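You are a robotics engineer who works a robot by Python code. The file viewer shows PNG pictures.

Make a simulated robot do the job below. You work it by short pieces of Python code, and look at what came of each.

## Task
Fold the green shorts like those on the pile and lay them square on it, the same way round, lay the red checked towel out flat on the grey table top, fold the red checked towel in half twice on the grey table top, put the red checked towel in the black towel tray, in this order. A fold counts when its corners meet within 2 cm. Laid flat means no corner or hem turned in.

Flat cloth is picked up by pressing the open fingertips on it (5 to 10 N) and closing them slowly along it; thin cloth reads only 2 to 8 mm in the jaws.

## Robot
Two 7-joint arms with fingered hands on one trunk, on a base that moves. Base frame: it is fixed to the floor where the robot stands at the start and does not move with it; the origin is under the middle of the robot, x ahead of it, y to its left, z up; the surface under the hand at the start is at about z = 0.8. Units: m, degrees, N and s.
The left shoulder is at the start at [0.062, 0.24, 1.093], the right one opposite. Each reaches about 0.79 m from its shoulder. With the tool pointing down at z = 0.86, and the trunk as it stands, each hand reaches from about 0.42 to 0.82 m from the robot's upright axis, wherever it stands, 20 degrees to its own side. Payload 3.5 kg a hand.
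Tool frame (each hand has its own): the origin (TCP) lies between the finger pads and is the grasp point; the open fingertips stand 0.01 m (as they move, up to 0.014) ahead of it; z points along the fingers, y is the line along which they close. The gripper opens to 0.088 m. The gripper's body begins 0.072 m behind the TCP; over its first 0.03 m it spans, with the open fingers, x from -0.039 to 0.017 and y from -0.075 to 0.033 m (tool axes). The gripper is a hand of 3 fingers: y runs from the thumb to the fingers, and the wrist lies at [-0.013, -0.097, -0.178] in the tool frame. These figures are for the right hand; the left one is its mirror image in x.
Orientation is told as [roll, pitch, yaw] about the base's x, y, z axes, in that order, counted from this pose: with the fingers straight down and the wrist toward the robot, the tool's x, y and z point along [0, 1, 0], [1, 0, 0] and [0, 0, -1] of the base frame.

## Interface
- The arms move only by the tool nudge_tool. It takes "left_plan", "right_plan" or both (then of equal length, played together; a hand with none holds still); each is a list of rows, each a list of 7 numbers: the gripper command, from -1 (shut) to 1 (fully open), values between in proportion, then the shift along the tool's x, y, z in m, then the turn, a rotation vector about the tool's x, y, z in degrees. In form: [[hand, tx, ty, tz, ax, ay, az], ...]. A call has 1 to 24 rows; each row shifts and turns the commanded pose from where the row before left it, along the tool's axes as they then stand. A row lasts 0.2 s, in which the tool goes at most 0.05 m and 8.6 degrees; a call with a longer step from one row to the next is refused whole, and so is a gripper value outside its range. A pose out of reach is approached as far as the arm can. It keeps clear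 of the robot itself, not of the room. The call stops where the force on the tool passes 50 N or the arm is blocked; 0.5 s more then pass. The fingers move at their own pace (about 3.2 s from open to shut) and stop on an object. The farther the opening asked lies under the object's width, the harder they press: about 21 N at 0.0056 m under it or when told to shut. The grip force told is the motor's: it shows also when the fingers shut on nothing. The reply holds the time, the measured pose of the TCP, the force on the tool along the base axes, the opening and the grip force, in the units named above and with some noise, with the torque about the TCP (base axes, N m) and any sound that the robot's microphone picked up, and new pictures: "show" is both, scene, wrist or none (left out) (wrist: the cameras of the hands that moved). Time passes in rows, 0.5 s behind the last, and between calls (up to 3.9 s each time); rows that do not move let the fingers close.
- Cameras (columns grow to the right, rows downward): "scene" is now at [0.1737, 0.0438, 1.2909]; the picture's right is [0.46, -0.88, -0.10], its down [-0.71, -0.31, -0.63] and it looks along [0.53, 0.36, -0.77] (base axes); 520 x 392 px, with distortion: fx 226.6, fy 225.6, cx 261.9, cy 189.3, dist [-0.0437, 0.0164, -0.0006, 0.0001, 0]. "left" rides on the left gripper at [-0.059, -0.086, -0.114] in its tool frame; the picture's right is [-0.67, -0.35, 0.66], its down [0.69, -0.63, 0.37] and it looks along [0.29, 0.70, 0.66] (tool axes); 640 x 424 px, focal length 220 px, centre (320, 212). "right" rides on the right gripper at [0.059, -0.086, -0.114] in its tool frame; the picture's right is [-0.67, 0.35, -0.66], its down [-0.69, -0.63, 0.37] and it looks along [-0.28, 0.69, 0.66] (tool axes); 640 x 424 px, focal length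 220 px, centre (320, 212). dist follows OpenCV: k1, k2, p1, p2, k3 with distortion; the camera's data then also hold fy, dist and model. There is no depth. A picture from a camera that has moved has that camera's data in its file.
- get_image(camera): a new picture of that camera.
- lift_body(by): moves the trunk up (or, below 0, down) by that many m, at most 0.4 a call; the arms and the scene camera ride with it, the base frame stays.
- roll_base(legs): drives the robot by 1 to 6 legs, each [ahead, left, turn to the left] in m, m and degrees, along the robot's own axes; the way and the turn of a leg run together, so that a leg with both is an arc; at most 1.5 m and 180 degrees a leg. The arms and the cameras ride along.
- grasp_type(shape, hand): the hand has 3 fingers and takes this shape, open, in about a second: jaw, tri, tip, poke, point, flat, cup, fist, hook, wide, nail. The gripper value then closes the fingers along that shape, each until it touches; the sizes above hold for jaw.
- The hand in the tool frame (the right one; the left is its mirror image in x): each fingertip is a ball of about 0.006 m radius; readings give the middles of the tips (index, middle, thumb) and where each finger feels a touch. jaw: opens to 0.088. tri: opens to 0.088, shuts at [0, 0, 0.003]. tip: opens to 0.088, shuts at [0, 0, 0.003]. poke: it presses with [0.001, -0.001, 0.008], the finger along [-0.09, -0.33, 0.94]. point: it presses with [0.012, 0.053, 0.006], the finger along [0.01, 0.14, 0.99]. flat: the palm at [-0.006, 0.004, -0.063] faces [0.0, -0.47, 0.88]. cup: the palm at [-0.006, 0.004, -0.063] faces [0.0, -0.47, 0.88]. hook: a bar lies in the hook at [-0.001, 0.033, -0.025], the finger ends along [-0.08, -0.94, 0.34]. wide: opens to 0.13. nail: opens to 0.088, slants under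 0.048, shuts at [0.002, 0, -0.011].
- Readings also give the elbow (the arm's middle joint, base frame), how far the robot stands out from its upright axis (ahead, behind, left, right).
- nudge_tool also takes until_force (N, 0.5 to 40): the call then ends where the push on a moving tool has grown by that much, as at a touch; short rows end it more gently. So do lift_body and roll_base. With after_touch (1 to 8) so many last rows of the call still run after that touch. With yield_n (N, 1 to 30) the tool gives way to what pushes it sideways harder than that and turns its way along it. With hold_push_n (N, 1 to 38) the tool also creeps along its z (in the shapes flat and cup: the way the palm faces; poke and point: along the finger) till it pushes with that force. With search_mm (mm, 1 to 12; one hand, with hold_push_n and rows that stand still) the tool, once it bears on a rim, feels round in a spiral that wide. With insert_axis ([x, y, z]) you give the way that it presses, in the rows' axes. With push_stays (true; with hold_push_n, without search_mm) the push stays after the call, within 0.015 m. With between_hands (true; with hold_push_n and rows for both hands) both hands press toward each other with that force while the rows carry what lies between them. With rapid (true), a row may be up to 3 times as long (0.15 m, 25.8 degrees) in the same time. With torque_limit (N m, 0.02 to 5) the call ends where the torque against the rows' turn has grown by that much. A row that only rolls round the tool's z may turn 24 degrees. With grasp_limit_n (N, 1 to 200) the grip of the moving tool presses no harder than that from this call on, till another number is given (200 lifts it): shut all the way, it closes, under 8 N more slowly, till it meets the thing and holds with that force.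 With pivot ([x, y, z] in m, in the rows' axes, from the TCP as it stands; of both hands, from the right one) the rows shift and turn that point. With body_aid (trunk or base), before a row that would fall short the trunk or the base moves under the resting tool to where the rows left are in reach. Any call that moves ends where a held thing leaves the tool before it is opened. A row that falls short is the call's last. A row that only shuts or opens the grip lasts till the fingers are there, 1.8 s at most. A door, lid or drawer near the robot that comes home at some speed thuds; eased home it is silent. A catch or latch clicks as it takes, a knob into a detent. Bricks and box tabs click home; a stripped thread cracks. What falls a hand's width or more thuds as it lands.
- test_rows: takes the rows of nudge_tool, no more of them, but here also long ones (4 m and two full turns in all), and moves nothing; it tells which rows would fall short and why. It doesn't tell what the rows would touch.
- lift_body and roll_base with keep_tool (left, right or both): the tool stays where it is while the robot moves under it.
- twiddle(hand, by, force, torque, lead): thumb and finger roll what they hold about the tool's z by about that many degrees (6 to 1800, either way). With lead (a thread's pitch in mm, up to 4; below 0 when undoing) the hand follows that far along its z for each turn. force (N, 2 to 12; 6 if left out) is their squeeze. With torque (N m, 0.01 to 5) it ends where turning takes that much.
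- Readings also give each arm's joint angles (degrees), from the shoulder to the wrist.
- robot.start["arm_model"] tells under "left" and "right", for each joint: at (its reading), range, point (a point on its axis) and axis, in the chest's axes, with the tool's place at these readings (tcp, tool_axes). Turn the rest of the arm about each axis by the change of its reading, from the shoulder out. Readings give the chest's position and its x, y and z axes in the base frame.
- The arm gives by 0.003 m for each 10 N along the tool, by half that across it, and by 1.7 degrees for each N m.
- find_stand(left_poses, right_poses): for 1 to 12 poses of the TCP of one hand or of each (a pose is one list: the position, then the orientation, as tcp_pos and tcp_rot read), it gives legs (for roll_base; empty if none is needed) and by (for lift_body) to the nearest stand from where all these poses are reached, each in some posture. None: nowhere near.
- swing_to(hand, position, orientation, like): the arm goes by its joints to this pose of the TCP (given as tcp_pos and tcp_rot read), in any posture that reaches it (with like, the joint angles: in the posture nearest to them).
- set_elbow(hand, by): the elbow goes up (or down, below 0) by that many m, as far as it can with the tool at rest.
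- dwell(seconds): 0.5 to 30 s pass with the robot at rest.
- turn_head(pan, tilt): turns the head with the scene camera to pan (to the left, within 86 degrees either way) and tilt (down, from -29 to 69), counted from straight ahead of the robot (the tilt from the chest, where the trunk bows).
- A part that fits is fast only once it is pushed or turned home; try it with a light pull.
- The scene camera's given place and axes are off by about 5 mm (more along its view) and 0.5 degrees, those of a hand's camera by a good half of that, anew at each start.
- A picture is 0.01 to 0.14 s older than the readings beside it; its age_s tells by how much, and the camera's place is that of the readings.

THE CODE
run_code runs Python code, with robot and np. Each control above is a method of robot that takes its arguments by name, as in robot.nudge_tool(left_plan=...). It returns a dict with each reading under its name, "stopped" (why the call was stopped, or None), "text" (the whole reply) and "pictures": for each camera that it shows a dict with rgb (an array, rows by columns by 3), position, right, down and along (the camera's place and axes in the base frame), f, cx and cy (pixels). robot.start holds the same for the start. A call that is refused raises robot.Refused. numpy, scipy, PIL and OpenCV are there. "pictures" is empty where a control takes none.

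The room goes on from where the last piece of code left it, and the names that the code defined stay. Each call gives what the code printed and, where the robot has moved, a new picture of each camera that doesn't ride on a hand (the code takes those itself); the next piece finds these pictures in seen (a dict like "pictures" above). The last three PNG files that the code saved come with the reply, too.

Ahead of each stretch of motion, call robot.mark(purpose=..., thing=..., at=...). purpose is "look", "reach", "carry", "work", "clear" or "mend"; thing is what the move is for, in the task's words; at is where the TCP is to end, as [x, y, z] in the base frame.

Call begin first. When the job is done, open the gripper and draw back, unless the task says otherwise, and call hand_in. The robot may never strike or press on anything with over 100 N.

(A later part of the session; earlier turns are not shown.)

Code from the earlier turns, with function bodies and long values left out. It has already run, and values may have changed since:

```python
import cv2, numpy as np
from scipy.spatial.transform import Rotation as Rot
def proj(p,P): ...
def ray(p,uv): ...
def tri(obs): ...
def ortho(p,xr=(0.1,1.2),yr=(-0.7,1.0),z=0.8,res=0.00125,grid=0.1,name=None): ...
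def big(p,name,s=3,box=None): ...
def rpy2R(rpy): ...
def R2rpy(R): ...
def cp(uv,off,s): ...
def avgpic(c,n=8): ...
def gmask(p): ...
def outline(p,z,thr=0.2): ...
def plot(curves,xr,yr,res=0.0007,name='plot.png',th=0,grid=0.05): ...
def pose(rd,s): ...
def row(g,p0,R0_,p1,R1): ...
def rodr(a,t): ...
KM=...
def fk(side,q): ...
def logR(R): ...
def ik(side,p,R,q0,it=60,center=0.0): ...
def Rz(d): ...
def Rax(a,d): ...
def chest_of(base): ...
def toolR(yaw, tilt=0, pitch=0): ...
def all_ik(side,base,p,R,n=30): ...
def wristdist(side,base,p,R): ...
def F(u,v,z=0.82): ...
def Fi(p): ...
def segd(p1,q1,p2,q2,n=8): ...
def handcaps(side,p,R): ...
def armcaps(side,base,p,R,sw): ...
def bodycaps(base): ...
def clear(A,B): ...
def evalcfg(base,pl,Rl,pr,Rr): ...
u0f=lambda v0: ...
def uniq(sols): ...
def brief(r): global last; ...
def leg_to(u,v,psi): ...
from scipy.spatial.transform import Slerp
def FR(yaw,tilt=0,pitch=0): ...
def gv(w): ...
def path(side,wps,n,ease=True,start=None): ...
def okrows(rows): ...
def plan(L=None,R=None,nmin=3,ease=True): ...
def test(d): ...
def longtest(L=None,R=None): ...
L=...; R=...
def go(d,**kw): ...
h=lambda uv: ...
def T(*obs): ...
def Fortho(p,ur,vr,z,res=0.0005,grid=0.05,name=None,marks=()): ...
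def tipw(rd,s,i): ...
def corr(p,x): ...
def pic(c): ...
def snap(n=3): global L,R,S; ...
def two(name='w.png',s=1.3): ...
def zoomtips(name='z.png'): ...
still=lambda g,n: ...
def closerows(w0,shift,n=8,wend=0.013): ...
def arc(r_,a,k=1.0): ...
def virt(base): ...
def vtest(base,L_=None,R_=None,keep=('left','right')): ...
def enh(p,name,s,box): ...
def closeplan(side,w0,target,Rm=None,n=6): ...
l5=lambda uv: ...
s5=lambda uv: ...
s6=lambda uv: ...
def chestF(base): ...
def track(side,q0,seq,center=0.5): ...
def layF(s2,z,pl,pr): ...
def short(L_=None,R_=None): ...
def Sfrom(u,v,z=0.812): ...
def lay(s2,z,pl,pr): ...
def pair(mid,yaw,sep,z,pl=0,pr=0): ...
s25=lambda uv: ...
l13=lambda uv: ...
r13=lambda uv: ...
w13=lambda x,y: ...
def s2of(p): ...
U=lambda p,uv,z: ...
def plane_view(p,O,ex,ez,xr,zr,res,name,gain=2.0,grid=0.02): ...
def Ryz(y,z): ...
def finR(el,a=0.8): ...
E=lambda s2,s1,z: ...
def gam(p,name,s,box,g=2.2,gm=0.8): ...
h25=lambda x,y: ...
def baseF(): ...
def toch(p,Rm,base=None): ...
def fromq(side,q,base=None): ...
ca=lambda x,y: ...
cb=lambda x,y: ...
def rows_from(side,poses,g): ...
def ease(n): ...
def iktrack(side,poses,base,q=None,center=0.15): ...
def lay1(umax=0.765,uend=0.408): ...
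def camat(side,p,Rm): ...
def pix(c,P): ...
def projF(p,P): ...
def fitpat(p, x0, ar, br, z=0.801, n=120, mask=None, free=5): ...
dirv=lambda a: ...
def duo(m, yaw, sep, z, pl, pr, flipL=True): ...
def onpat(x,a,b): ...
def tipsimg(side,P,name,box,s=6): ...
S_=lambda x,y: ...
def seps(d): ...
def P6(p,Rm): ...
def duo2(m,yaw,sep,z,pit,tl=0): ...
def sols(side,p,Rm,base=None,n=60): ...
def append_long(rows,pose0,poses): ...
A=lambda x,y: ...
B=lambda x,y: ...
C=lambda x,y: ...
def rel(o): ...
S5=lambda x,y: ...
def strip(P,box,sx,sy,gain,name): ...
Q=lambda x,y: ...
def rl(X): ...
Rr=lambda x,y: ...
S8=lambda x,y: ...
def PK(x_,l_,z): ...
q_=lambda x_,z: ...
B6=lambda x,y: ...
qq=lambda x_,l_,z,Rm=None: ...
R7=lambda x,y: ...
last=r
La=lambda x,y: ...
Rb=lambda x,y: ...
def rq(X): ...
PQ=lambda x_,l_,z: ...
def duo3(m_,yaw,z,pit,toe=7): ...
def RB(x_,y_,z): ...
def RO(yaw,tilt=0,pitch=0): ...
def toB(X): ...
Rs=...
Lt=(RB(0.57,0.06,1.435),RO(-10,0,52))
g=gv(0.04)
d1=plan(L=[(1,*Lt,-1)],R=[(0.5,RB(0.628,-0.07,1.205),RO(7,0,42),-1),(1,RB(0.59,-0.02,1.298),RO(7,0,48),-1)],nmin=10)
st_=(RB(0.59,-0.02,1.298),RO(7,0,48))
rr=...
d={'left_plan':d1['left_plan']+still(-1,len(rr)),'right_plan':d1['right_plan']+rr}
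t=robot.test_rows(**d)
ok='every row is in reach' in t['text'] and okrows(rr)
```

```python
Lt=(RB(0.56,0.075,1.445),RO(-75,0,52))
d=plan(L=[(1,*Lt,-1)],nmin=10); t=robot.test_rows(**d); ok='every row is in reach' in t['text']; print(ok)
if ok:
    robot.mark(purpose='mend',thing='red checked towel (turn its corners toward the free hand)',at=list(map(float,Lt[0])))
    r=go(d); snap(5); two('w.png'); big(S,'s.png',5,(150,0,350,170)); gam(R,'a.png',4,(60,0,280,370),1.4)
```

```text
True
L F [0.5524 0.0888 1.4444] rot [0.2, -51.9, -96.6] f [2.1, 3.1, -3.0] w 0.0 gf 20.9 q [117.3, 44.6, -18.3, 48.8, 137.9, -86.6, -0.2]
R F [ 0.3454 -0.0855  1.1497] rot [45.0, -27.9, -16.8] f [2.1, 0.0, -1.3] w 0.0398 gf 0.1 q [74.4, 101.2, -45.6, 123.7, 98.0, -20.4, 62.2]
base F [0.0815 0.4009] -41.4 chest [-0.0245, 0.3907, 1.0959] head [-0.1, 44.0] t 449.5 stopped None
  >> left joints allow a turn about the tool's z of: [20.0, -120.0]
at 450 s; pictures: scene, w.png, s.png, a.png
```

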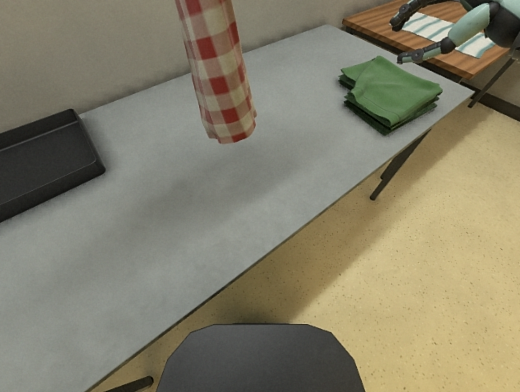

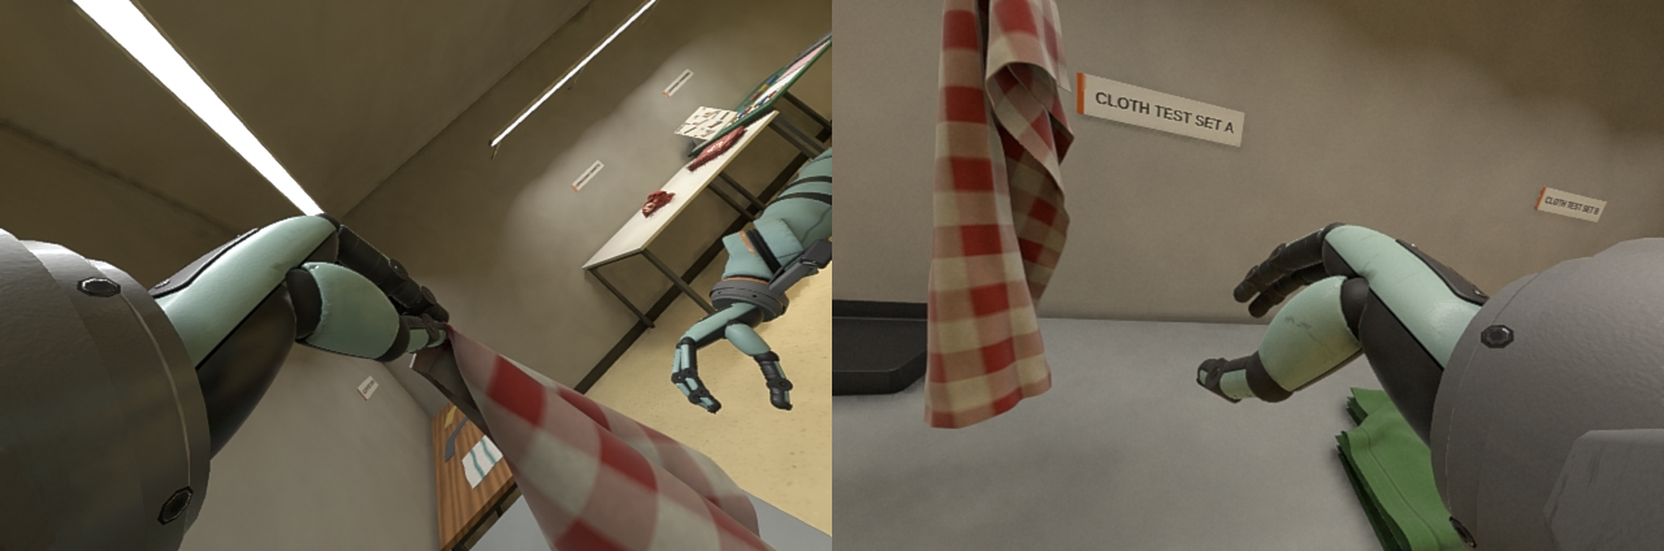

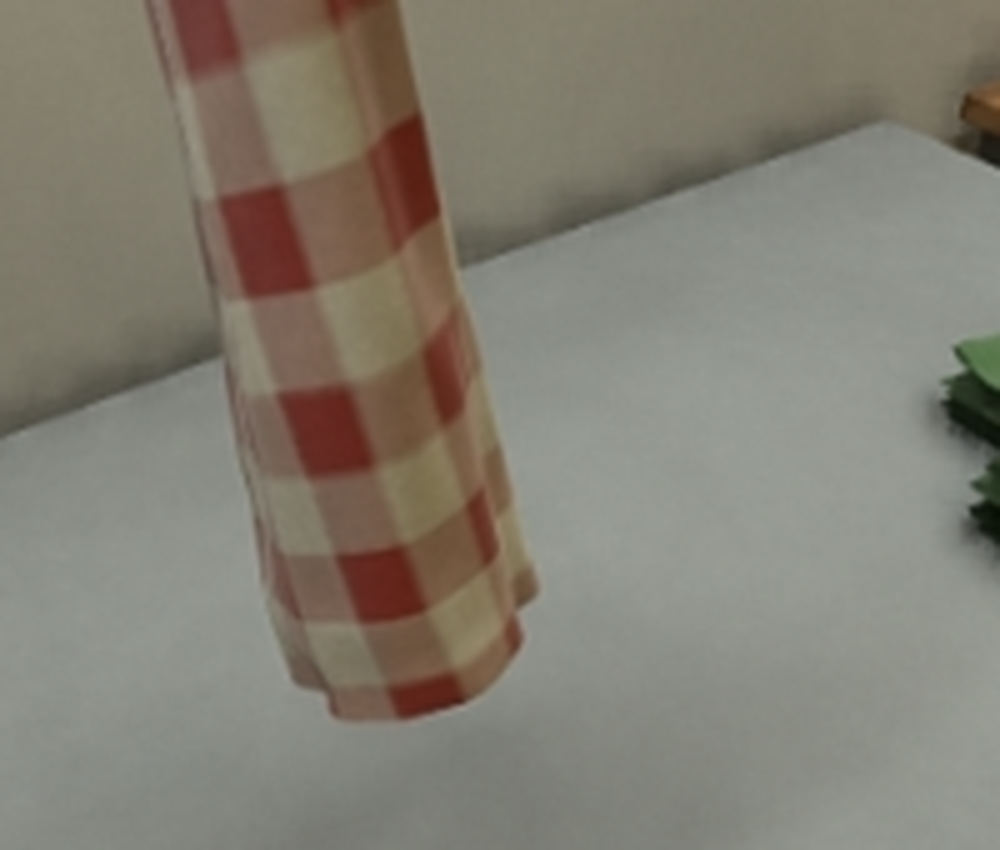

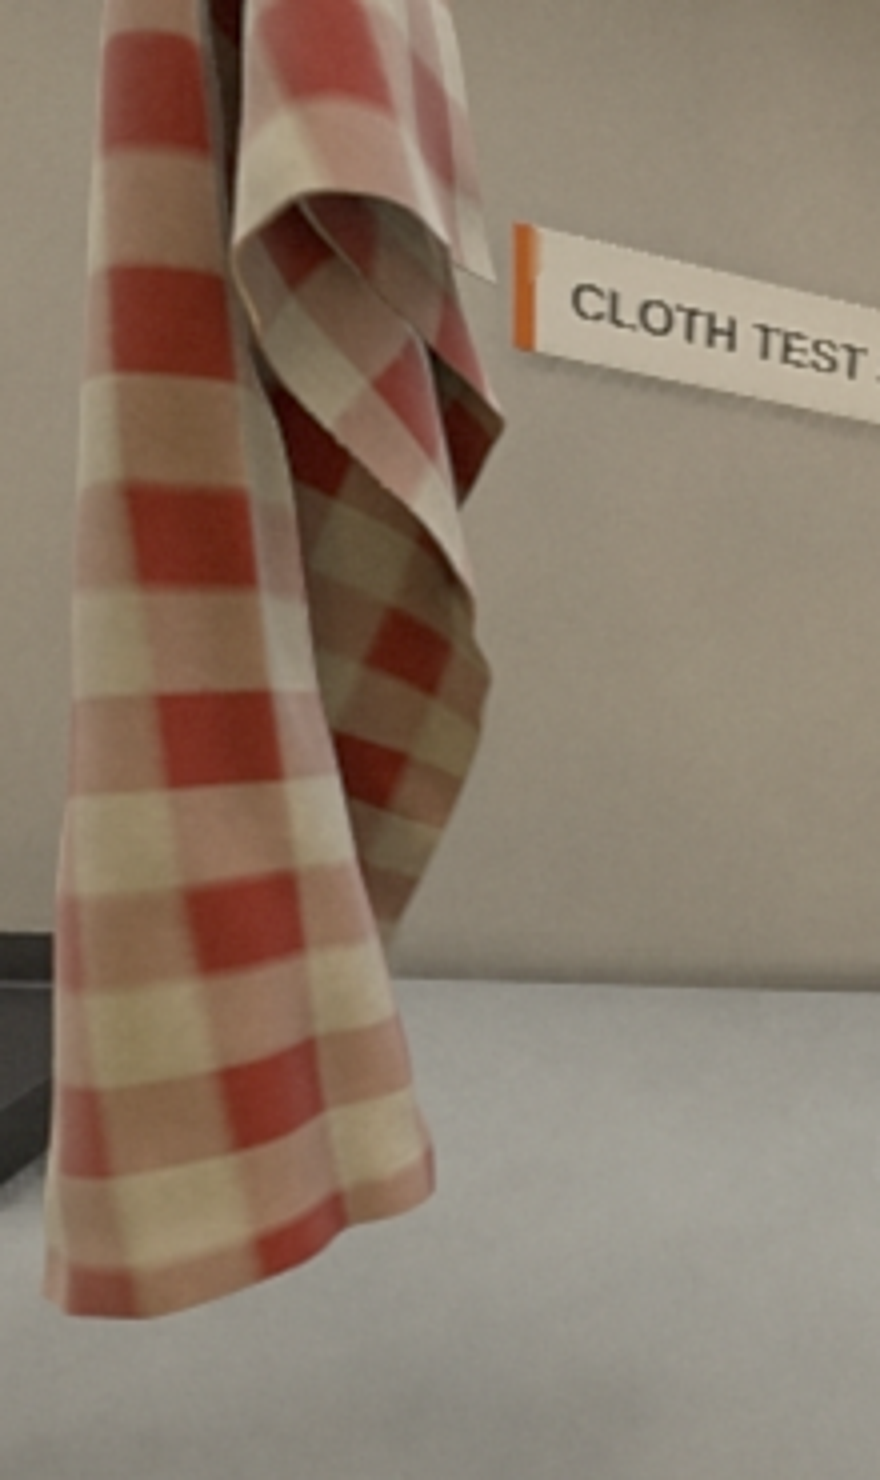

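```python
gam(R,'a.png',11,(105,0,205,125),1.4)
def onsphere(P,uv,c,r_):
    o=np.array(P['position']); dvec=np.array(ray(P,uv)).reshape(-1)[-3:]; dvec=dvec/np.linalg.norm(dvec); m_=o-c; bq=m_@dvec; disc=bq*bq-(m_@m_-r_*r_)
    if disc<0: return 'miss',toB(Fi(o-bq*dvec)),round(float(np.linalg.norm(m_-bq*dvec)),4)
    return [toB(Fi(o+t_*dvec)) for t_ in (-bq-np.sqrt(disc),-bq+np.sqrt(disc))]
pL,RL=pose(last,'left'); print(toB(Fi(pL)))
A4=lambda x,y:(60+x/4-0.37,y/4-0.37)
print(onsphere(R,A4(497,283),pL,0.171))
```

```text
[0.5596 0.0773 1.4444]
[array([0.5857, 0.0266, 1.2832]), array([0.6497, 0.1132, 1.3035])]
at 450 s; pictures: a.png
```

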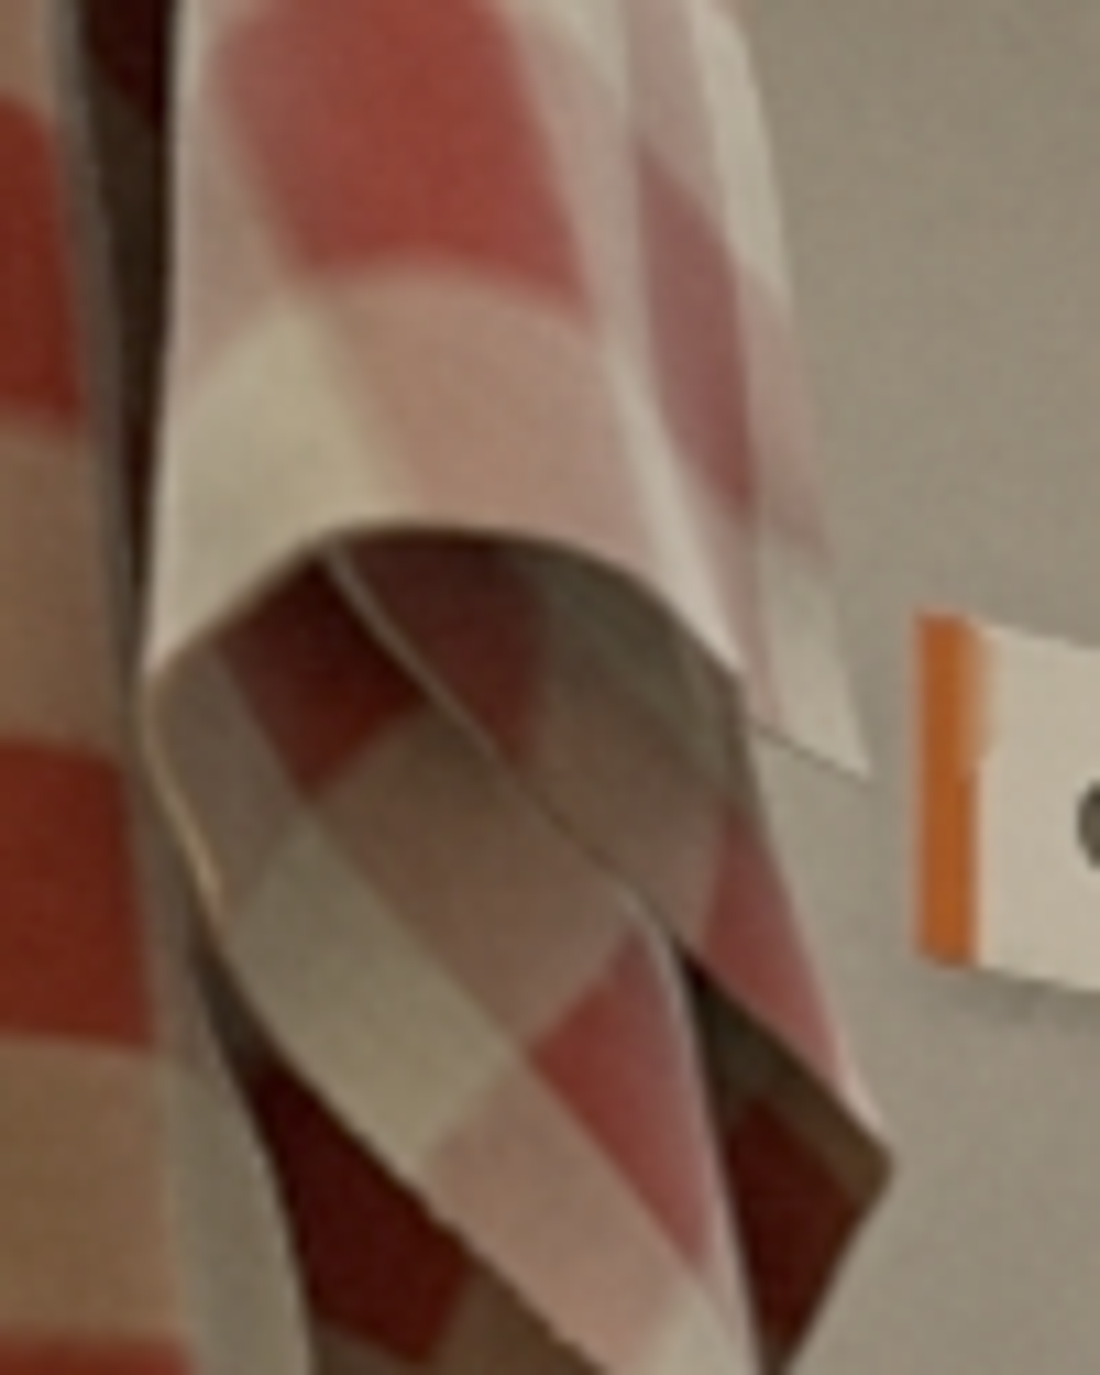

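```python
def RBz(y,z): # axes given in the robot's frame
    B_=Rz(baseF()[2]); return Ryz(B_@np.array(y,float),B_@np.array(z,float))
Lt=(RB(0.41,0.18,1.315),RO(-135,0,28)); cexp=np.array([0.393,0.13,1.155])
def appr(az,el): return np.array([np.cos(np.radians(el))*np.cos(np.radians(az)),np.cos(np.radians(el))*np.sin(np.radians(az)),np.sin(np.radians(el))]),np.array([np.sin(np.radians(az)),-np.cos(np.radians(az)),0])
zd,yd=appr(125,25); Ra=RBz(yd,zd)
Rs=[(RB(*(cexp-0.13*zd)),Ra),(RB(*cexp),Ra),(RB(0.45,0.05,1.25),RO(45,50,0)),(RB(0.45,-0.02,1.35),RO(80,10,5)),(RB(0.44,-0.07,1.39),RO(110,-30,10))]
print(short([Lt]*5,Rs)); print(iktrack('left',[Lt],baseF()))
for o in iktrack('right',Rs,baseF()): print(o)
print(pix(camat('right',*Rs[0]),RB(*cexp)),proj(S,RB(*cexp)))
```

```text
['left hand : row 1, 2, 3, 4, 5 (row 1: joint 5 at its end (1 is at the shoulder); short by 0.113 m and 32.0 degrees']
[(array([ 169.,  -18.,  -57.,    3.,  163., -163.,  -24.]), np.float64(0.5814), np.float64(0.577))]
(array([ 50.,  32., -29., 106., 143., -35.,  45.]), np.float64(0.0002), np.float64(0.412))
(array([ 72.,  35., -53., 116., 115.,   3.,  62.]), np.float64(0.0), np.float64(0.376))
(array([106.,  45., -41.,  85., 143., -83.,  69.]), np.float64(0.0001), np.float64(0.502))
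(array([ 128.,   35.,  -30.,   49.,  163., -139.,   45.]), np.float64(0.0022), np.float64(0.593))
(array([ 122.,   43.,  -15.,   66.,  154., -132.,    7.]), np.float64(0.0002), np.float64(0.557))
(array([235., 283.]), 0.265) [131.4225  87.162 ]
at 452 s; pictures: scene
```

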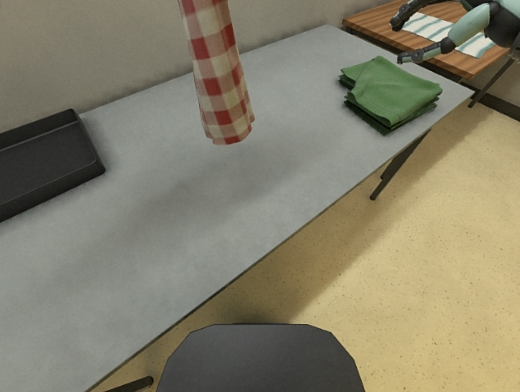

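```python
snap(3); big(S,'s.png',2.4); two('w.png',1.3)
print(toB(Fi(last['left_tcp_pos'])),toB(Fi(last['right_tcp_pos'])),last['left_joint angles'],last['right_joint angles'])
```

```text
[0.5596 0.0773 1.4444] [ 0.5196 -0.1903  1.1497] [117.3, 44.6, -18.3, 48.8, 137.9, -86.6, -0.2] [74.4, 101.2, -45.6, 123.7, 98.0, -20.4, 62.2]
at 452 s; pictures: s.png, w.png
```

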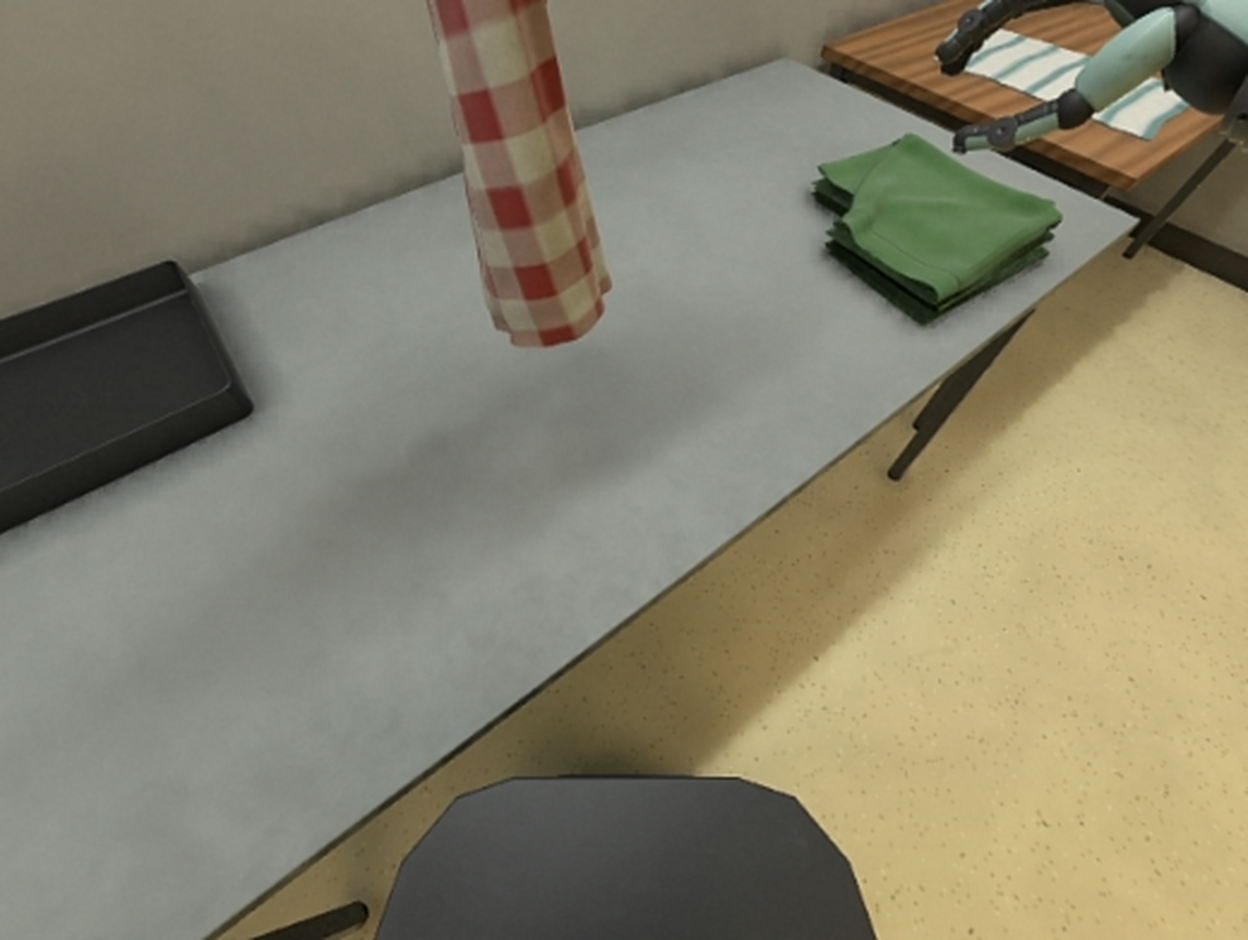

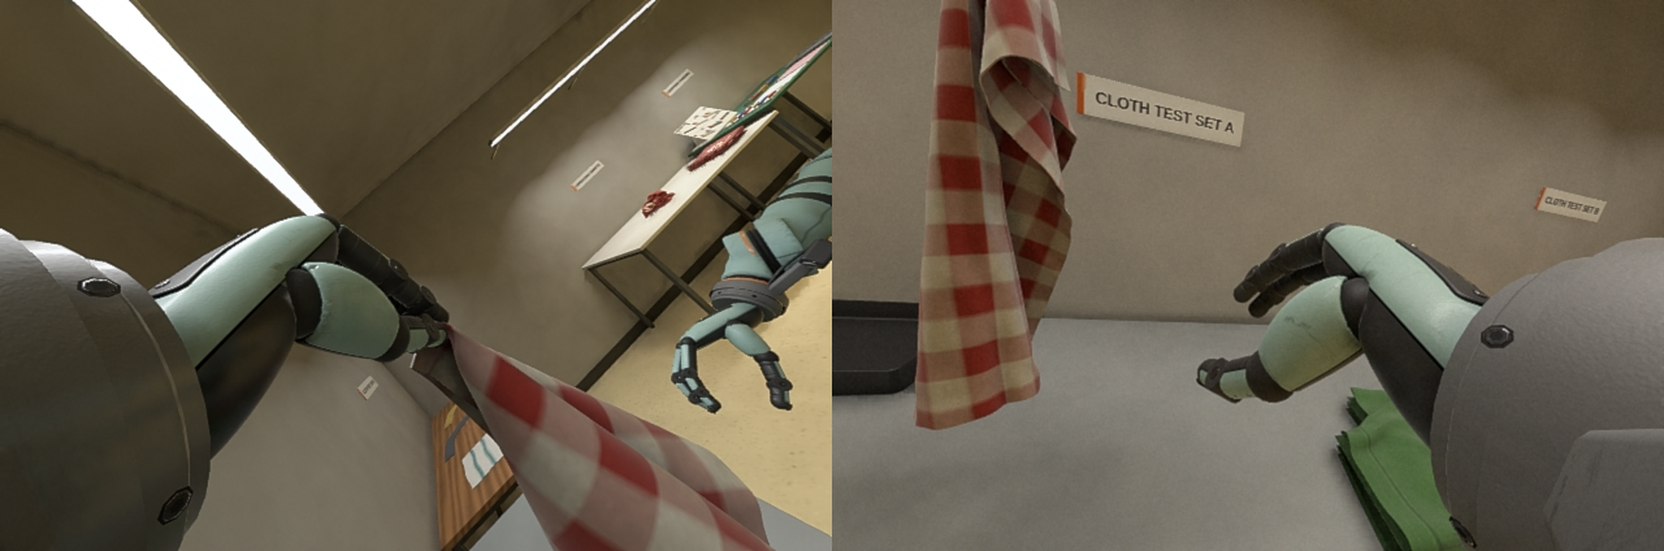

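```python
snap(6); gam(R,'a.png',5,(50,0,230,180),g=2.0); gam(R,'b.png',5,(50,170,230,350),g=2.0); gam(L,'c.png',4,(290,220,640,424),g=1.5)
```

```text
at 452 s; pictures: a.png, b.png, c.png
```

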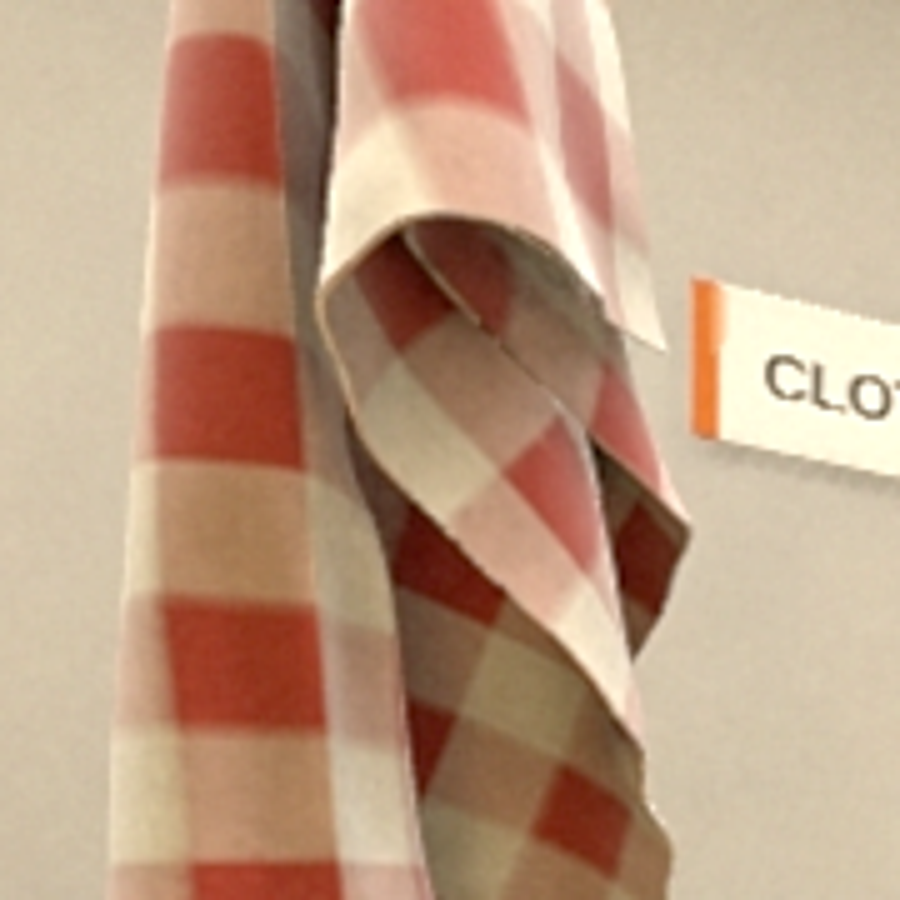

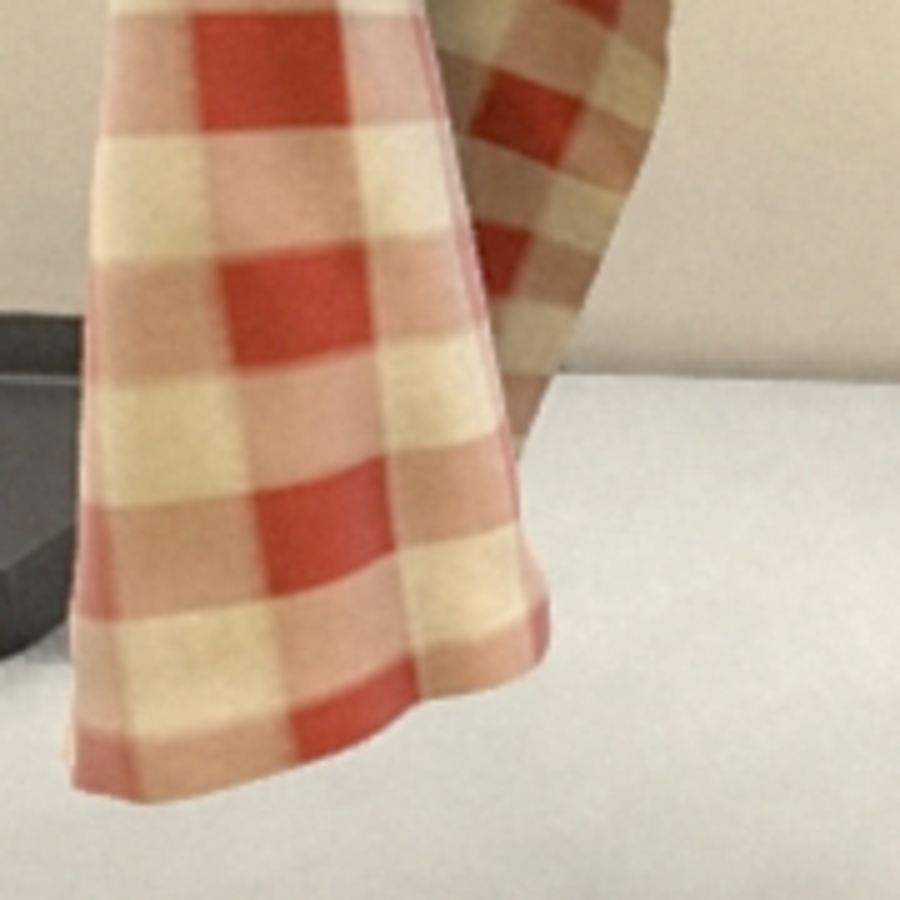

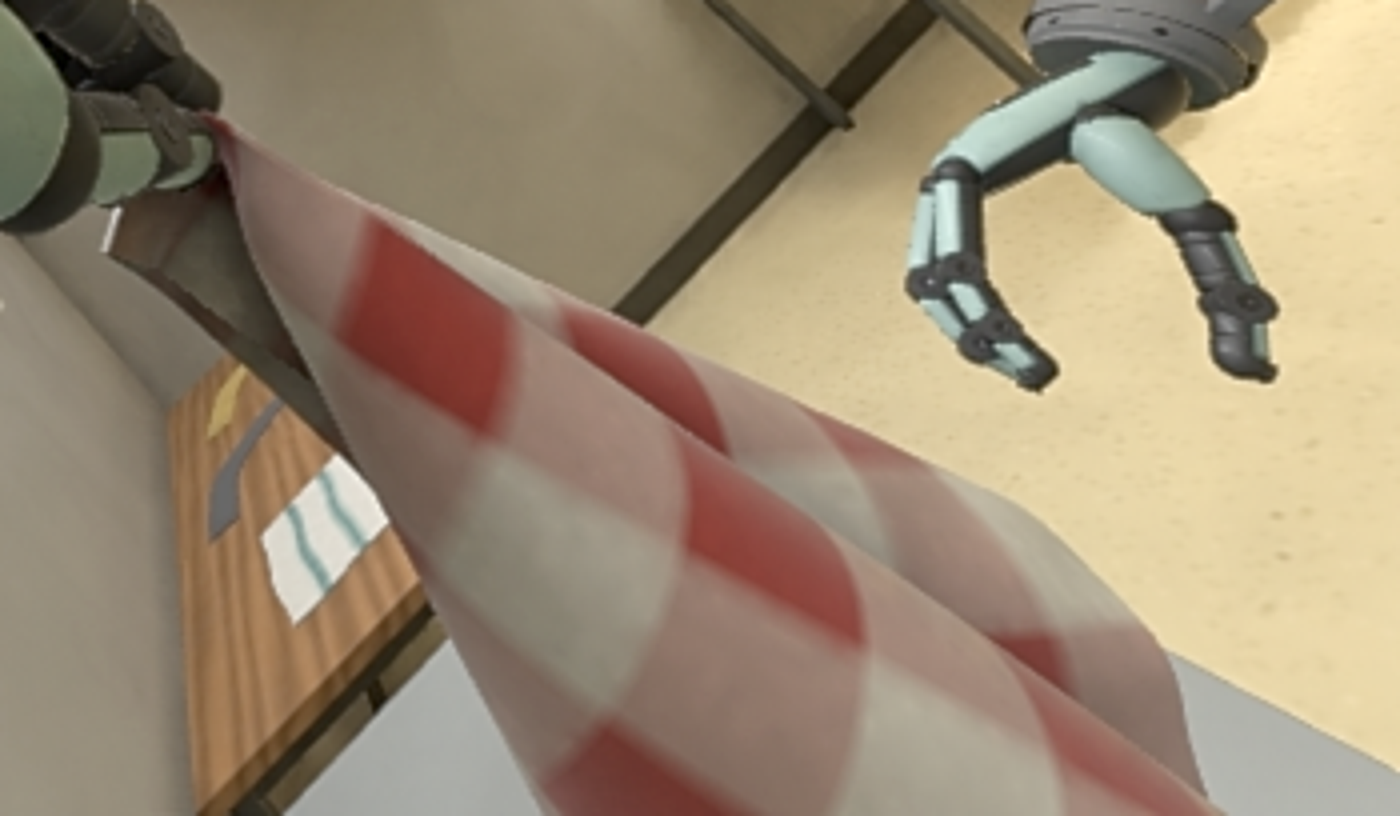

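```python
print(KM['left']['lim'],KM['right']['lim'])
base=baseF()
pL,RL=pose(last,'left'); pR,RR=pose(last,'right')
def interp(p0,R0,p1,R1,n):
    s=np.linspace(0,1,n+1)[1:]; RRs=Slerp([0,1],Rot.from_matrix([R0,R1]))(s).as_matrix()
    return [(p0+(p1-p0)*a,Rm) for a,Rm in zip(s,RRs)]
def margin(side,q): lim=KM[side]['lim']; return float(np.minimum(q-lim[:,0],lim[:,1]-q).min())
for pos in [(0.40,0.10,1.40),(0.40,0.0,1.36),(0.42,0.18,1.36),(0.36,0.10,1.33)]:
  for yaw in (-90,-105,-120,-135):
    out=[]
    for pit in (52,35,15,0):
        tr=iktrack('left',interp(pL,RL,RB(*pos),RO(yaw,0,pit),6),base)
        out.append((pit,max(t[1] for t in tr),round(min(margin('left',t[0]) for t in tr)),tr[-1][0].astype(int).tolist()))
    print(pos,yaw,[o for o in out if o[1]<2e-3])
```

```text
[[ -66.  170.]
 [ -23.  147.]
 [-147.  147.]
 [   2.  144.]
 [-164.  164.]
 [-164.  164.]
 [-172.  172.]] [[ -66.  170.]
 [ -23.  147.]
 [-147.  147.]
 [   2.  144.]
 [-164.  164.]
 [-164.  164.]
 [-172.  172.]]
(0.4, 0.1, 1.4) -90 [(52, np.float64(0.0001), 25, [99, 38, 11, 89, 139, -103, 32]), (35, np.float64(0.0001), 11, [110, 44, -1, 76, 153, -119, 36])]
(0.4, 0.1, 1.4) -105 [(52, np.float64(0.0001), 12, [102, 30, 16, 77, 152, -116, 30])]
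(0.4, 0.1, 1.4) -120 []
(0.4, 0.1, 1.4) -135 []
(0.4, 0.0, 1.36) -90 [(52, np.float64(0.0001), 32, [96, 29, 2, 98, 124, -88, 28]), (35, np.float64(0.0001), 28, [107, 33, -6, 86, 136, -105, 33]), (15, np.float64(0.0001), 11, [121, 36, -20, 70, 153, -124, 38])]
(0.4, 0.0, 1.36) -105 [(52, np.float64(0.0001), 27, [98, 20, 8, 86, 137, -102, 22]), (35, np.float64(0.0001), 15, [108, 26, 0, 74, 149, -117, 27])]
(0.4, 0.0, 1.36) -120 [(52, np.float64(0.0001), 12, [103, 14, 14, 72, 152, -117, 21])]
(0.4, 0.0, 1.36) -135 []
(0.42, 0.18, 1.36) -90 [(52, np.float64(0.0001), 12, [90, 44, 18, 86, 152, -112, 29])]
(0.42, 0.18, 1.36) -105 []
(0.42, 0.18, 1.36) -120 []
(0.42, 0.18, 1.36) -135 []
(0.36, 0.1, 1.33) -90 [(52, np.float64(0.0001), 25, [84, 40, 12, 109, 139, -93, 33]), (35, np.float64(0.0001), 13, [95, 48, 2, 100, 151, -106, 37])]
(0.36, 0.1, 1.33) -105 [(52, np.float64(0.0001), 13, [87, 31, 15, 100, 151, -105, 30]), (35, np.float64(0.0008), 1, [97, 41, 3, 91, 163, -116, 33])]
(0.36, 0.1, 1.33) -120 []
(0.36, 0.1, 1.33) -135 []
at 452 s; pictures: none, as the robot has not moved
```

```python
def corner_at(pos,yaw):
    off=np.array([0.035,-0.04,-0.161]); return np.array(pos)+Rz(yaw+75)@off, 8+yaw+75
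for pos,yaw,pit in [((0.40,0.0,1.36),-120,52),((0.42,0.0,1.36),-120,58),((0.42,-0.05,1.36),-130,58),((0.44,0.05,1.37),-110,55),((0.42,-0.10,1.36),-140,62)]:
    tr=iktrack('left',interp(pL,RL,RB(*pos),RO(yaw,0,pit),6),base)
    c,td=corner_at(pos,yaw)
    print(pos,yaw,pit,'L',max(t[1] for t in tr),tr[-1][0],'corner',c.round(3),td)
    for el in (15,30,45):
        z_,y_=appr(td+180,el); Rm=RBz(y_,z_)
        pre=c-0.05*z_
        W=interp(pR,RR,RB(*pre),Rm,10)+interp(RB(*pre),Rm,RB(*(c+0.015*z_)),Rm,2)
        trr=iktrack('right',W,base)
        print('   el',el,max(t[1] for t in trr),trr[-1][0],min(margin('right',t[0]) for t in trr),
          short([(RB(*pos),RO(yaw,0,pit))]*3,[W[4],W[9],W[-1]]))
```

```text
(0.4, 0.0, 1.36) -120 52 L 0.0001 [ 103.   14.   14.   72.  152. -117.   21.] corner [ 0.396 -0.053  1.199] -37
   el 15 0.0001 [ 55.  17.   5. 112. 140. -87.  97.] 14.0 ['every row is in reach']
   el 30 0.0001 [ 49.  11.   4. 116. 135. -77. 100.] 18.0 ['every row is in reach']
   el 45 0.0001 [ 42.   7.   1. 121. 130. -63. 101.] 22.0 ['every row is in reach']
(0.42, 0.0, 1.36) -120 58 L 0.0001 [ 101.   11.   18.   70.  149. -116.   18.] corner [ 0.416 -0.053  1.199] -37
   el 15 0.0001 [ 57.  16.   6. 107. 141. -91.  96.] 13.0 ['every row is in reach']
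   el 30 0.0001 [ 51.  10.   6. 112. 136. -80.  99.] 17.0 ['every row is in reach']
   el 45 0.0001 [ 45.   6.   3. 116. 131. -67. 100.] 22.0 ['every row is in reach']
(0.42, -0.05, 1.36) -130 58 L 0.0002 [ 109.    4.   22.   53.  152. -126.   14.] corner [ 0.407 -0.102  1.199] -47
   el 15 0.0001 [ 51.  24.  11. 116. 138. -84.  98.] 15.0 ['every row is in reach']
   el 30 0.0001 [ 45.  16.  11. 120. 133. -74. 101.] 19.0 ['every row is in reach']
   el 45 0.0001 [ 39.  11.   8. 125. 127. -61. 102.] 19.0 ['every row is in reach']
(0.44, 0.05, 1.37) -110 55 L 0.0001 [ 101.   20.   17.   71.  148. -117.   21.] corner [ 0.446 -0.003  1.209] -27
   el 15 0.0001 [  68.    7.    5.   90.  146. -102.   94.] 9.0 ['every row is in reach']
   el 30 0.0001 [ 61.   2.   6.  95. 142. -91.  97.] 13.0 ['every row is in reach']
   el 45 0.0001 [ 54.  -1.   3. 101. 137. -76.  98.] 18.0 ['every row is in reach']
(0.42, -0.1, 1.36) -140 62 L 0.0003 [ 123.   -1.   41.   25.  149. -140.    8.] corner [ 0.399 -0.149  1.199] -57
   el 15 0.0002 [ 44.  31.  18. 123. 136. -79. 100.] 16.0 ['every row is in reach']
   el 30 0.0002 [ 39.  23.  17. 127. 130. -69. 102.] 17.0 ['every row is in reach']
   el 45 0.0002 [ 34.  17.  14. 131. 124. -56. 103.] 13.0 ['every row is in reach']
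at 452 s; pictures: scene
```

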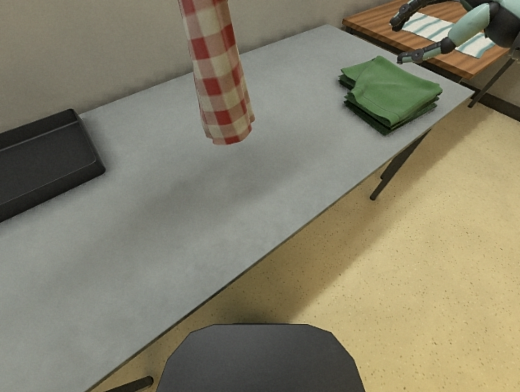

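```python
pos=(0.42,0.0,1.36); yaw=-120
c,td=corner_at(pos,yaw); z_,y_=appr(td+180,25); Rm=RBz(y_,z_)
pre=c-0.095*z_+np.array([0.0,0,0.005])
d=plan(L=[(1,RB(*pos),RO(yaw,0,55),-1)],R=[(1,RB(*pre),Rm,gv(0.04))],nmin=18); test(d)
print(pre, pix(camat('right',RB(*pre),Rm),RB(*c)))
robot.mark(purpose='mend',thing='red checked towel',at=RB(*pre).tolist())
go(d)
snap(4); big(S,'s.png',2.4); gam(R,'b.png',2.2,(0,0,640,424),g=1.7)
```

```text
18 rows: ['every row is in reach']
[ 0.4852 -0.1048  1.1639] (array([254., 280.]), 0.233)
L F [0.3967 0.1225 1.3601] rot [-0.2, -54.8, -141.3] f [3.7, 1.8, -1.6] w 0.0 gf 21.1 q [101.3, 20.5, 4.0, 69.2, 156.8, -106.9, 9.7]
R F [0.3756 0.0013 1.1632] rot [115.2, -0.1, 31.6] f [6.8, -1.8, -6.5] w 0.0398 gf 0.1 q [54.4, 30.1, -2.9, 89.4, 163.5, -86.0, 75.1]
base F [0.0815 0.4009] -41.4 chest [-0.0238, 0.3905, 1.0959] head [-0.1, 44.0] t 456.5 stopped None
  >> left joints allow a turn about the tool's z of: [10.0, -130.0]
  >> right joints allow a turn about the tool's z of: [30.0, -70.0]
at 457 s; pictures: scene, s.png, b.png
```

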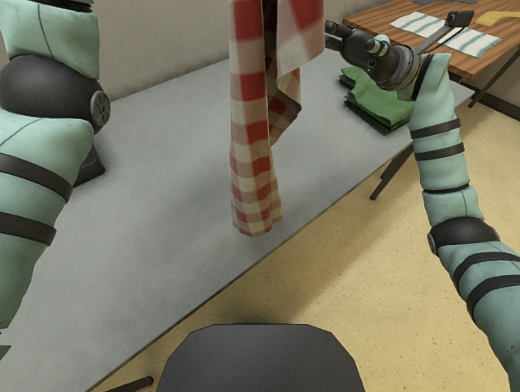

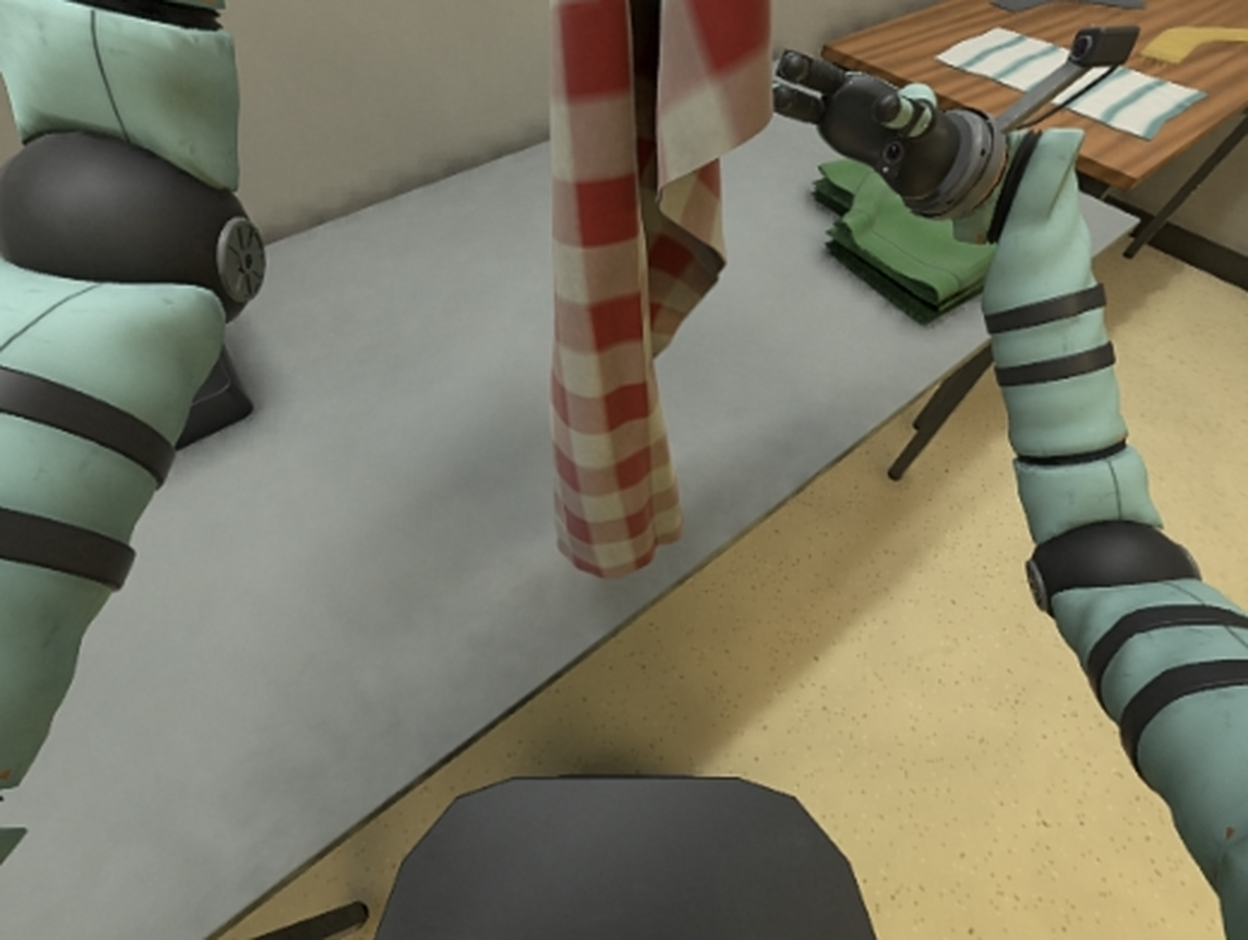

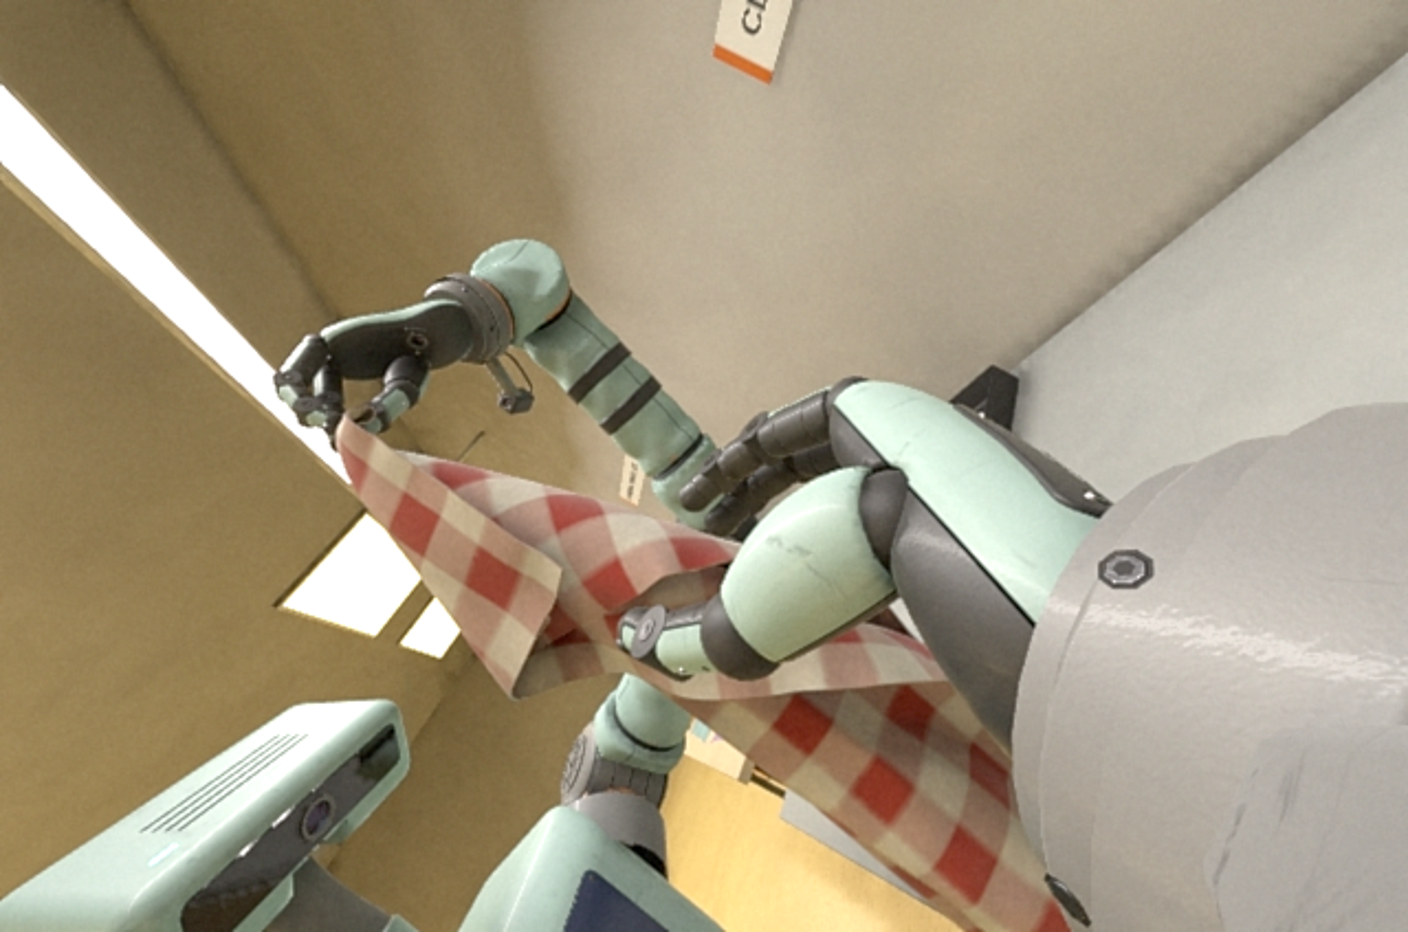

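```python
snap(6); gam(R,'a.png',8,(190,200,330,330),g=1.8); gam(S,'b.png',8,(250,0,370,130),g=1.6); gam(L,'c.png',2,(0,0,640,424),g=1.6)
print(last['right_elbow'] if 'right_elbow' in last else [k for k in last if 'elbow' in k])
```

```text
[0.108, -0.031, 0.923]
at 460 s; pictures: a.png, b.png, c.png
```

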